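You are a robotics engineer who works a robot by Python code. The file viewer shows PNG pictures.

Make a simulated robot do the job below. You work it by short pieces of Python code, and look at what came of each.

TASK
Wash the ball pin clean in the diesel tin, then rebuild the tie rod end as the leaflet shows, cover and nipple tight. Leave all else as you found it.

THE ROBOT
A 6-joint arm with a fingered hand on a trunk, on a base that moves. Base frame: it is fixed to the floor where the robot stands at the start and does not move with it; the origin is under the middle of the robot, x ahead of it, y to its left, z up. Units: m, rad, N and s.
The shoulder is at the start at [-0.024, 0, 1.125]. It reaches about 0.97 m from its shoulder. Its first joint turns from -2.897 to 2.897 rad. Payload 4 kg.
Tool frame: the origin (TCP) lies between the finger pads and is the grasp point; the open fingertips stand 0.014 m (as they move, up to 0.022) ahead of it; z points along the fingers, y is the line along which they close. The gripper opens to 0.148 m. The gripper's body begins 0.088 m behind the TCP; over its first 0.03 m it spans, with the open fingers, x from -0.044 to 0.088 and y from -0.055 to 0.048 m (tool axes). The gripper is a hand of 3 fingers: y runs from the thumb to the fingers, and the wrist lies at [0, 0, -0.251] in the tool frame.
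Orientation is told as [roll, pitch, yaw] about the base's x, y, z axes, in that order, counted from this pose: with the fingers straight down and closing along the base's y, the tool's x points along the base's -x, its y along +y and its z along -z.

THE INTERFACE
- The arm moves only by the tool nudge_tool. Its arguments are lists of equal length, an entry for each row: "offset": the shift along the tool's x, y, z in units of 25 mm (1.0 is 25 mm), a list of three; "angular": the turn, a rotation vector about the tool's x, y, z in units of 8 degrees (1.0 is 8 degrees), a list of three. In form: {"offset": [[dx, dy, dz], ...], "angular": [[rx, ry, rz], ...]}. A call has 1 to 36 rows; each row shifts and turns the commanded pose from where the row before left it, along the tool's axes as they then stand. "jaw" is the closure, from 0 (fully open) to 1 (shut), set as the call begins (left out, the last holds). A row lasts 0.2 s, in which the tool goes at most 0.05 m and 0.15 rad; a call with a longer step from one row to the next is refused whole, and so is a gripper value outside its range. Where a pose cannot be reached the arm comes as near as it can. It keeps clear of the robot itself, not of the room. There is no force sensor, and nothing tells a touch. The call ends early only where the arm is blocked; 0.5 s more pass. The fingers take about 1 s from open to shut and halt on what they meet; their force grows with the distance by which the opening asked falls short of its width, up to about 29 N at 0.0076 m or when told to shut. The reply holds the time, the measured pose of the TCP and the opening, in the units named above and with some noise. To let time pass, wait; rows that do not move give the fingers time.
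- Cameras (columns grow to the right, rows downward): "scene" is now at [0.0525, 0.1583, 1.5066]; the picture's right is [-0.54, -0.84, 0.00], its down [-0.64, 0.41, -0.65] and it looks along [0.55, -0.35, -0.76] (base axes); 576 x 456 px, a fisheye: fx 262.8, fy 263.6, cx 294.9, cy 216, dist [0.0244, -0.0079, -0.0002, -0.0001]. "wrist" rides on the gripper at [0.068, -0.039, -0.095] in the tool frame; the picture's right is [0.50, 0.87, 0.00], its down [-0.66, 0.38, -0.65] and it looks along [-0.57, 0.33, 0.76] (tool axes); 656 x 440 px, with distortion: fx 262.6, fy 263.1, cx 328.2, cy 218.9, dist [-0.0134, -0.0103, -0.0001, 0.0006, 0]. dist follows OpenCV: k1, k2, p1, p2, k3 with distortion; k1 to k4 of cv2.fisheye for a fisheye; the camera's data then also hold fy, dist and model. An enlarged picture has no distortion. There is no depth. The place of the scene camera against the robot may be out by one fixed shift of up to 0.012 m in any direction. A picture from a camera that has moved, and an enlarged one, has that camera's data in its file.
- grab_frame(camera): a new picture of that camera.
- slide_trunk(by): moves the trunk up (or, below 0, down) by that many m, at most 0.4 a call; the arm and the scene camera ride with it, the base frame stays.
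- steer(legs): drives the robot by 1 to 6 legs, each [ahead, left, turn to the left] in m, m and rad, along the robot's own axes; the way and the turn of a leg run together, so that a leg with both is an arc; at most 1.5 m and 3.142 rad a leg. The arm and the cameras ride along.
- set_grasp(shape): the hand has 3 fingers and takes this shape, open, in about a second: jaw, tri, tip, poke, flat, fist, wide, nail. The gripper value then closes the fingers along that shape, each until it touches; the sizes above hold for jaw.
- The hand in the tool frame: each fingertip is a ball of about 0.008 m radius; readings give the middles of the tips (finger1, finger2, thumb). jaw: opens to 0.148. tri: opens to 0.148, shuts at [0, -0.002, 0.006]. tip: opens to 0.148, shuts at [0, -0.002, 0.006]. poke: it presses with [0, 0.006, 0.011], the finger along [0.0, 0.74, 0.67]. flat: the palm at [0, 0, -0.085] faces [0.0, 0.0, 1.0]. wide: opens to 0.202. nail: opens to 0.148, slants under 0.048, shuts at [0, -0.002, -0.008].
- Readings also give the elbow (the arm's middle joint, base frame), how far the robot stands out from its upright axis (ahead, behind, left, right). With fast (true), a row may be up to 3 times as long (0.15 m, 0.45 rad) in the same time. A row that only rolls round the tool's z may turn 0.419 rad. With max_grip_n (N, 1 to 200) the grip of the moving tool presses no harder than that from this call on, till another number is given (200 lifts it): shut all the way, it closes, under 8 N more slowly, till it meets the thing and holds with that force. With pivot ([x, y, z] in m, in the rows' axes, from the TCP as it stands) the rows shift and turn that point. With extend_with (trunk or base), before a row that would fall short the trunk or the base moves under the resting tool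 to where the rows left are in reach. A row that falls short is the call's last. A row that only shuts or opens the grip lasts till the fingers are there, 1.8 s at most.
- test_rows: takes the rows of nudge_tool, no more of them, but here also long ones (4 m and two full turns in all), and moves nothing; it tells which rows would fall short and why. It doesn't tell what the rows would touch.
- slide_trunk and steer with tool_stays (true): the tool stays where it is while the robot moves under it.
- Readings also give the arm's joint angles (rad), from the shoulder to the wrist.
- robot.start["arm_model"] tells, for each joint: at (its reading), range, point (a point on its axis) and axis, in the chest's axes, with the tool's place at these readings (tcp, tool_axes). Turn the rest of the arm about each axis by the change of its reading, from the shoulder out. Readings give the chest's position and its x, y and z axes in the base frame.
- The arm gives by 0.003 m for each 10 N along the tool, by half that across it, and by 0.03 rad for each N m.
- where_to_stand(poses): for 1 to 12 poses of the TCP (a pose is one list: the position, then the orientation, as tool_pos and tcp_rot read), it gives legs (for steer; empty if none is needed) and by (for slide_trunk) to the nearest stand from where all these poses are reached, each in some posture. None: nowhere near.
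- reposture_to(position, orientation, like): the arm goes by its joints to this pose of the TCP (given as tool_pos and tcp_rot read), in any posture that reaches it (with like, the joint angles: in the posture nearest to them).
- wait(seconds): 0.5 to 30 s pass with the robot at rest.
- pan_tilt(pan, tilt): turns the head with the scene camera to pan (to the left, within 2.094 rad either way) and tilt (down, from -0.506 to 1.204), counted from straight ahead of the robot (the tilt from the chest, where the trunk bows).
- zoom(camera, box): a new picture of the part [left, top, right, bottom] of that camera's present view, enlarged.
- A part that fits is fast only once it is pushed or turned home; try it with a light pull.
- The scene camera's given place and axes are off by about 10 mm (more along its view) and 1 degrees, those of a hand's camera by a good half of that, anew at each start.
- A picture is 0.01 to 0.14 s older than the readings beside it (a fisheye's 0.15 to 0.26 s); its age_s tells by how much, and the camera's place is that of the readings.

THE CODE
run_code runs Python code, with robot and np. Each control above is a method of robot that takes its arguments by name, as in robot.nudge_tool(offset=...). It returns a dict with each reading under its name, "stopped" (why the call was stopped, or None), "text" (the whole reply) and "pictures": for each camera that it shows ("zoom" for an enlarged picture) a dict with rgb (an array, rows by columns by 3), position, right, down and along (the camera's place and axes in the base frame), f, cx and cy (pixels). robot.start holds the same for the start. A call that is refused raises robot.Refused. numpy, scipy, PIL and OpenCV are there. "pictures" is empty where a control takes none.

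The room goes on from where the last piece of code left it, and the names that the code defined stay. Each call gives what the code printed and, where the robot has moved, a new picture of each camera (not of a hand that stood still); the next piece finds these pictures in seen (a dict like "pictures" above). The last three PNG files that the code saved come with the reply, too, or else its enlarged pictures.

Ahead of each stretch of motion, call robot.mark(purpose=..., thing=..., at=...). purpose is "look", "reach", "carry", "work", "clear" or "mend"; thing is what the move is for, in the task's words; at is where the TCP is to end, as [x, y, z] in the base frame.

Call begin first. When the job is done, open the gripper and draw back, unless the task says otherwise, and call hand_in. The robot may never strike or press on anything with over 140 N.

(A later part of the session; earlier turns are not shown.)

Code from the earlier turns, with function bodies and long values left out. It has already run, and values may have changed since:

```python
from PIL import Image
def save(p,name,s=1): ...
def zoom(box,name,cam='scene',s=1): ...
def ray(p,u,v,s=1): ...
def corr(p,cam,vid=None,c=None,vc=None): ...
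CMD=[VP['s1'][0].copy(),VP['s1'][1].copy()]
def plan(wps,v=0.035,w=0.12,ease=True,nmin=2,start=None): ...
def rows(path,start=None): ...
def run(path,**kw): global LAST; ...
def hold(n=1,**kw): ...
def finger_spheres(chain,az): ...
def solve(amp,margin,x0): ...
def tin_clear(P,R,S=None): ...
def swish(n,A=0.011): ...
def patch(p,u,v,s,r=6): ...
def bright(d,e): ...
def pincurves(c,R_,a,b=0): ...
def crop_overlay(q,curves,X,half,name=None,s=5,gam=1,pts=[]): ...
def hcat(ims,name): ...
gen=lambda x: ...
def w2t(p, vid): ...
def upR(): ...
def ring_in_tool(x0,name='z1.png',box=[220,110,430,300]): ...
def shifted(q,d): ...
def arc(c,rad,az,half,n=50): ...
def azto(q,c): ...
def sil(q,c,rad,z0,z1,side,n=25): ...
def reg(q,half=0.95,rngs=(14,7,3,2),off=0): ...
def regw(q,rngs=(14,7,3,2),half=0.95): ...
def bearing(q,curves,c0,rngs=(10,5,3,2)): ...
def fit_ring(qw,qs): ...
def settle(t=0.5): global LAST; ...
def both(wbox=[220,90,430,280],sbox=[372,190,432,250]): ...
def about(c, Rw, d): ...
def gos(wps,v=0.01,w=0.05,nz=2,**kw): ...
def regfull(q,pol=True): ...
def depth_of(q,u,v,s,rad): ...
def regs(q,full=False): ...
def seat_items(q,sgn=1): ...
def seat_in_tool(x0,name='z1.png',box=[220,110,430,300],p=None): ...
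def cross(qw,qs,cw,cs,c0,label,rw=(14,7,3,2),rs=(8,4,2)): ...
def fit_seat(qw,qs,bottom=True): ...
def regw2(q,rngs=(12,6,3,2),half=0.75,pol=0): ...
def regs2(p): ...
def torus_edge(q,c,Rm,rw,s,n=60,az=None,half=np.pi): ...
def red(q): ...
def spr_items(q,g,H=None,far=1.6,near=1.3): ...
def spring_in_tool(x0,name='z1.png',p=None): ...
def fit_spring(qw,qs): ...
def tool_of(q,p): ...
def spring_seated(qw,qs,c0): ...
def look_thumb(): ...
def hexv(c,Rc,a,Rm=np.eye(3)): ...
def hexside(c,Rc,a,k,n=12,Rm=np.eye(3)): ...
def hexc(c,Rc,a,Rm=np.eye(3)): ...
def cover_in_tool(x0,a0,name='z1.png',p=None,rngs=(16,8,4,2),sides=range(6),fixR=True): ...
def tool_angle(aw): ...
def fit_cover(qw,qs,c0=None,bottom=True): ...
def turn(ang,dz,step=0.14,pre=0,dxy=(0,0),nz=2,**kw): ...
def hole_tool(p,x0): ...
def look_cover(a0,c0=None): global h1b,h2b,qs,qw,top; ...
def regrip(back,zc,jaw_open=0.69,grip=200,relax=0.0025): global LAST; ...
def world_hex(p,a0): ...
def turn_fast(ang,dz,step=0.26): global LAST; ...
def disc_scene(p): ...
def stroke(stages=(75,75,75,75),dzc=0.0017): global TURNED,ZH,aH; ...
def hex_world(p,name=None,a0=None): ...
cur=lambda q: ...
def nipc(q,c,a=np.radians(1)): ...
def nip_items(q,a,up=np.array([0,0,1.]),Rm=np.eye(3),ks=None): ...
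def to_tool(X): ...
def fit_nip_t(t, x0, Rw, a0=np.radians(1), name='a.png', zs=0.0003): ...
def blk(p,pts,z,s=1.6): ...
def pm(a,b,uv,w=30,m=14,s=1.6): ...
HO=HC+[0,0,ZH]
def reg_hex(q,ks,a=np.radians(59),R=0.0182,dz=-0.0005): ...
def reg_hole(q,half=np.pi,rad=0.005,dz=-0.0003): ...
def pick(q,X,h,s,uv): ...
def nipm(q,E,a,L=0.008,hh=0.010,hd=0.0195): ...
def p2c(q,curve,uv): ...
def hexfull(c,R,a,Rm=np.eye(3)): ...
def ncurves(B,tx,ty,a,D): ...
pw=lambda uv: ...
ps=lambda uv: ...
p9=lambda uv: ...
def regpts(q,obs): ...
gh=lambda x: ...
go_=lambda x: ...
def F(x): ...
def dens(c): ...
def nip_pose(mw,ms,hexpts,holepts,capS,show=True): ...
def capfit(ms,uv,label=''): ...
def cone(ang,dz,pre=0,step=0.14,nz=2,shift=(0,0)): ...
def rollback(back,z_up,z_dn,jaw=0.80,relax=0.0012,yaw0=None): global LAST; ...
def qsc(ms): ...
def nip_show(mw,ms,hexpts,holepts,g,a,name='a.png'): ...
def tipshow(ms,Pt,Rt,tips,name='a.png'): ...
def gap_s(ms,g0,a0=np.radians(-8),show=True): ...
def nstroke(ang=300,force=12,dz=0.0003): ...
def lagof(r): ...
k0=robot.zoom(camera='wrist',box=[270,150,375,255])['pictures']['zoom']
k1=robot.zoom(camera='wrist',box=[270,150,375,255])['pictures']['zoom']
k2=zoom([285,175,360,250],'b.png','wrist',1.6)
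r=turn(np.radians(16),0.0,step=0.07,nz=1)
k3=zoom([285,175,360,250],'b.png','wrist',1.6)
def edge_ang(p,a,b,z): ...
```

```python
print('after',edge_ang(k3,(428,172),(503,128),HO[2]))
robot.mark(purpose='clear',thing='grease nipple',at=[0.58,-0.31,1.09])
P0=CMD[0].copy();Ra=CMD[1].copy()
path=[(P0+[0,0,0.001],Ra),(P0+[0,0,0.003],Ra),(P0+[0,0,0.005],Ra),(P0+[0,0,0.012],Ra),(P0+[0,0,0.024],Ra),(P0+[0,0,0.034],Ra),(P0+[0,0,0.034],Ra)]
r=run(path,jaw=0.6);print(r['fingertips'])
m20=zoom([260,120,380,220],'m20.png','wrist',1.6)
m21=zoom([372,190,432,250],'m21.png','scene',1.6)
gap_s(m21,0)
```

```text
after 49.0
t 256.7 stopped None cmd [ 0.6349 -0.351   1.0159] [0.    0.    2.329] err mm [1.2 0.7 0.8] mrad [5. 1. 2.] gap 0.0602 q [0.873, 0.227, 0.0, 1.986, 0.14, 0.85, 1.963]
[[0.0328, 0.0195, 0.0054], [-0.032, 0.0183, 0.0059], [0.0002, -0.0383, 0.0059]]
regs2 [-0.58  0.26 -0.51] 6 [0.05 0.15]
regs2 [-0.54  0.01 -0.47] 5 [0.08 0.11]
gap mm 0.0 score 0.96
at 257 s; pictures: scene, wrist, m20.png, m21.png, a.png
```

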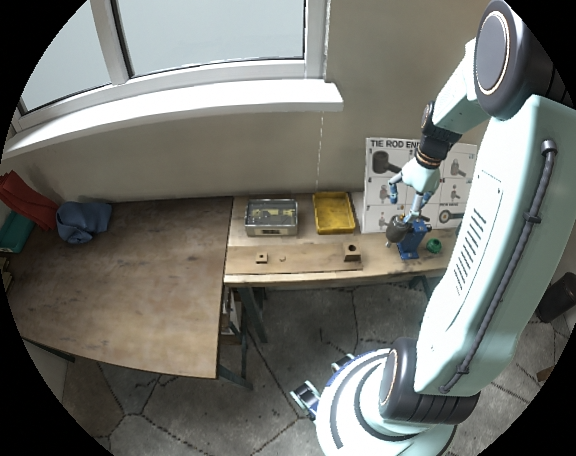

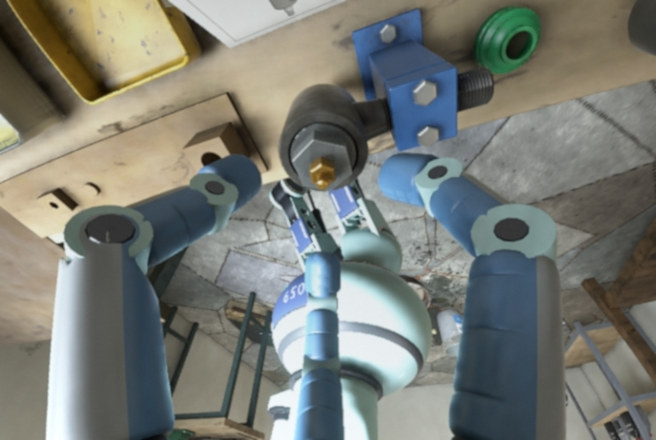

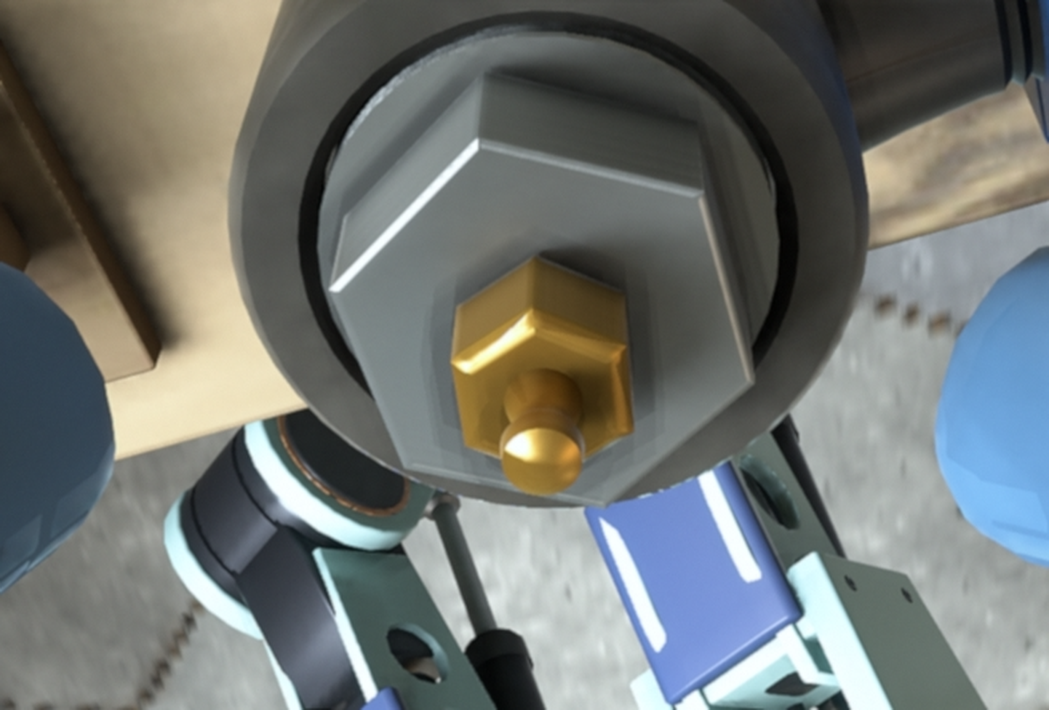

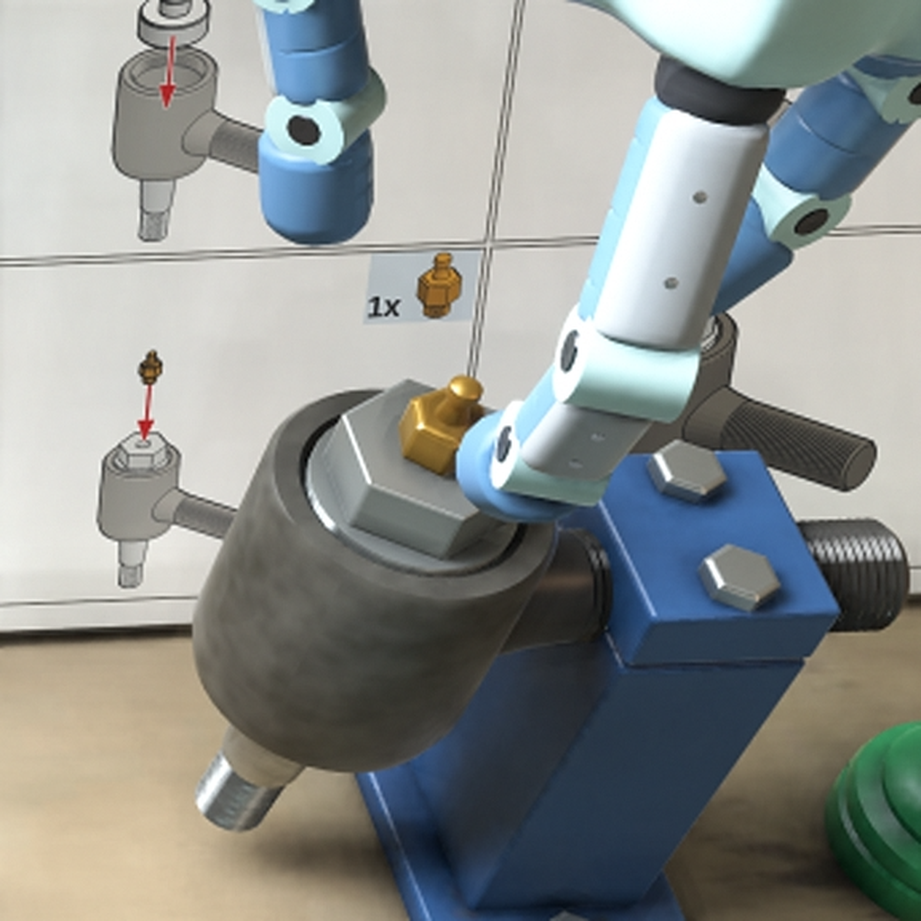

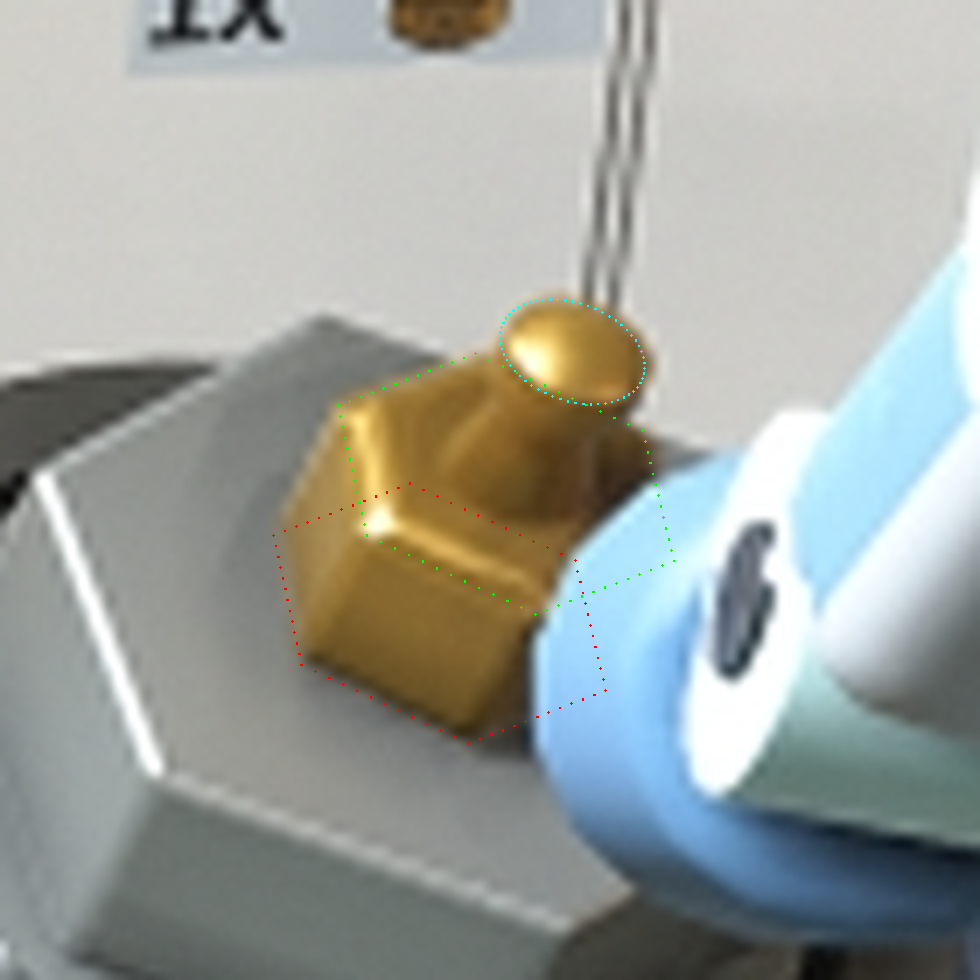

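```python
robot.mark(purpose='clear',thing='tie rod end',at=[0.56,-0.37,1.10])
path=plan([((0.625,-0.353,1.06),None),((0.56,-0.37,1.10),None)],v=0.03)
off,ang=rows(path);txt=robot.test_rows(offset=off,angular=ang)['text'];print(txt[:120])
if txt.startswith('every'):
    r=run(path+[path[-1]],jaw=0.0)
f1=zoom([215,130,485,300],'f1.png','scene',1.8)
f2=zoom([372,195,432,255],'f2.png','scene',1.6)
save(robot.start['pictures']['scene'],'f0.png',1.6)
```

```text
every row is in reach
fingertips at the last pose, as now bent (base frame): [[0.569, -0.407, 1.096], [0.525, -0.36, 1.0
t 258.7 stopped None cmd [ 0.56 -0.37  1.1 ] [0.    0.    2.329] err mm [ 1.8 -0.7  3.8] mrad [6. 1. 2.] gap 0.1478 q [1.018, -0.028, 0.0, 2.063, 0.134, 1.042, 1.843]
at 259 s; pictures: scene, wrist, f1.png, f2.png, f0.png
```

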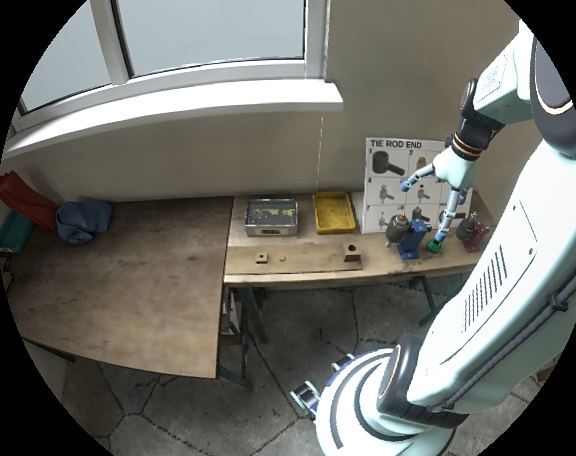

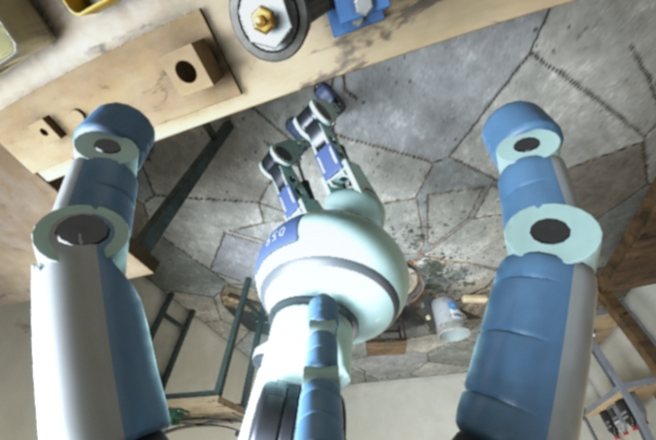

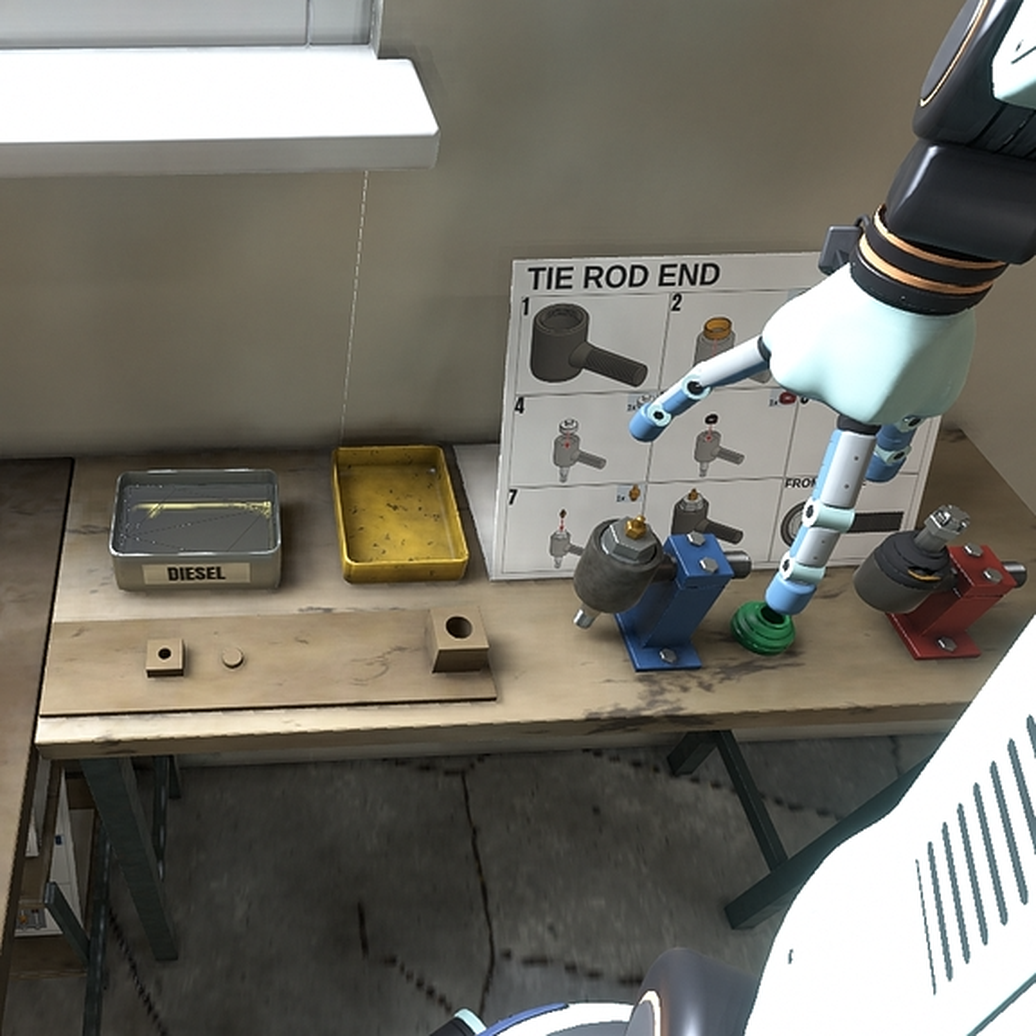

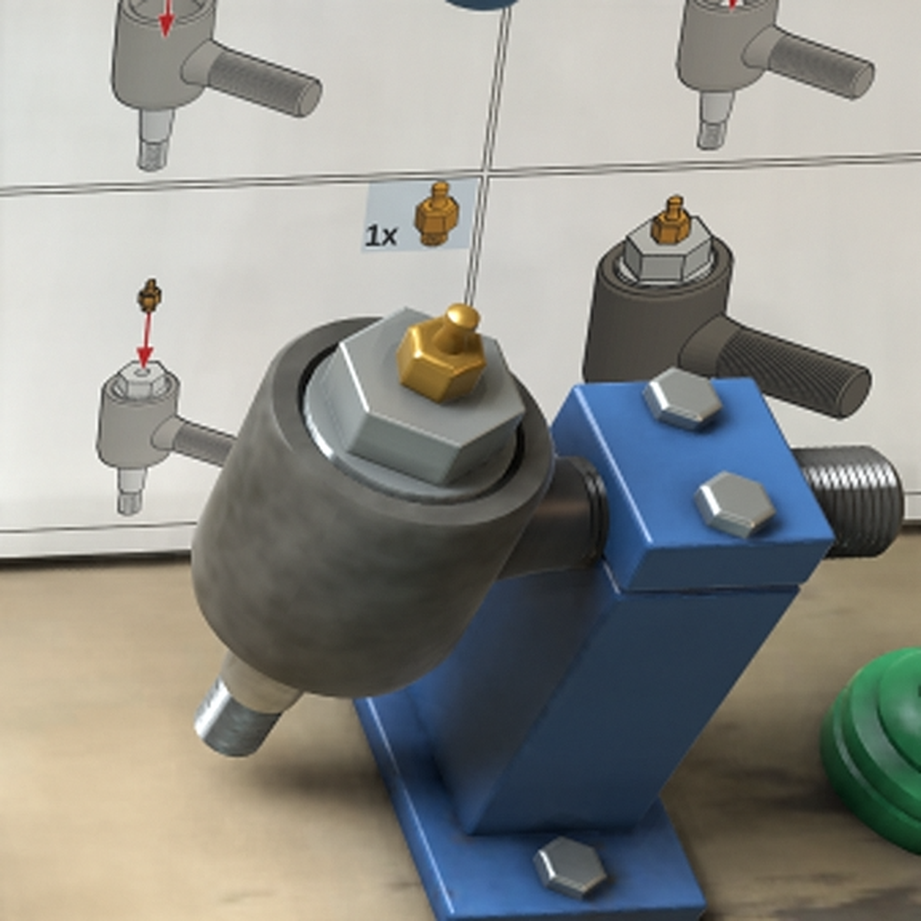

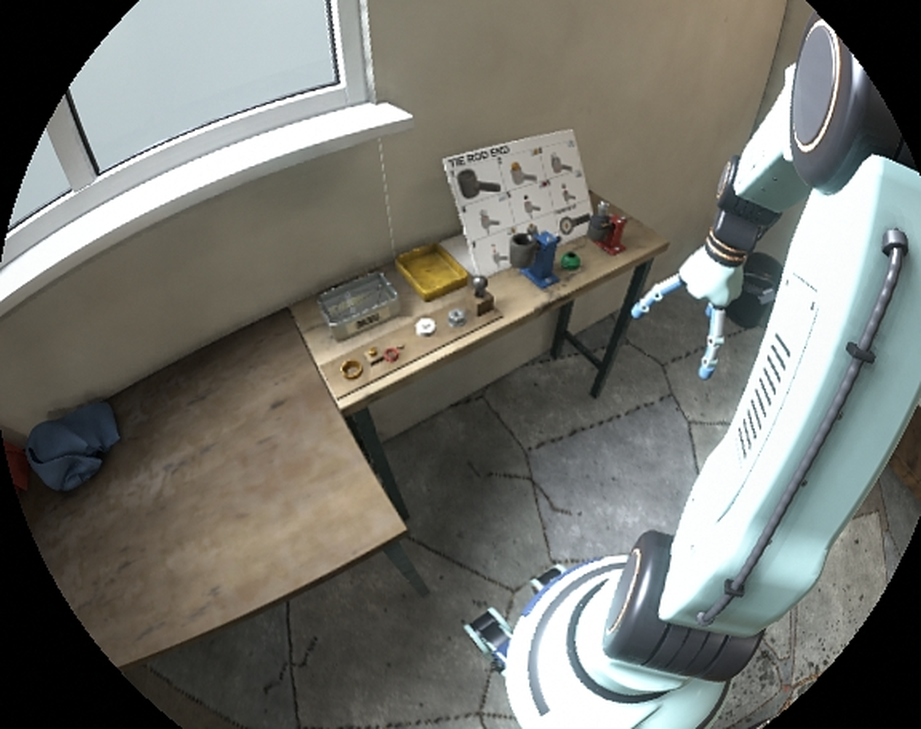

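Request:
hand_in()

```text
Handed in.
```

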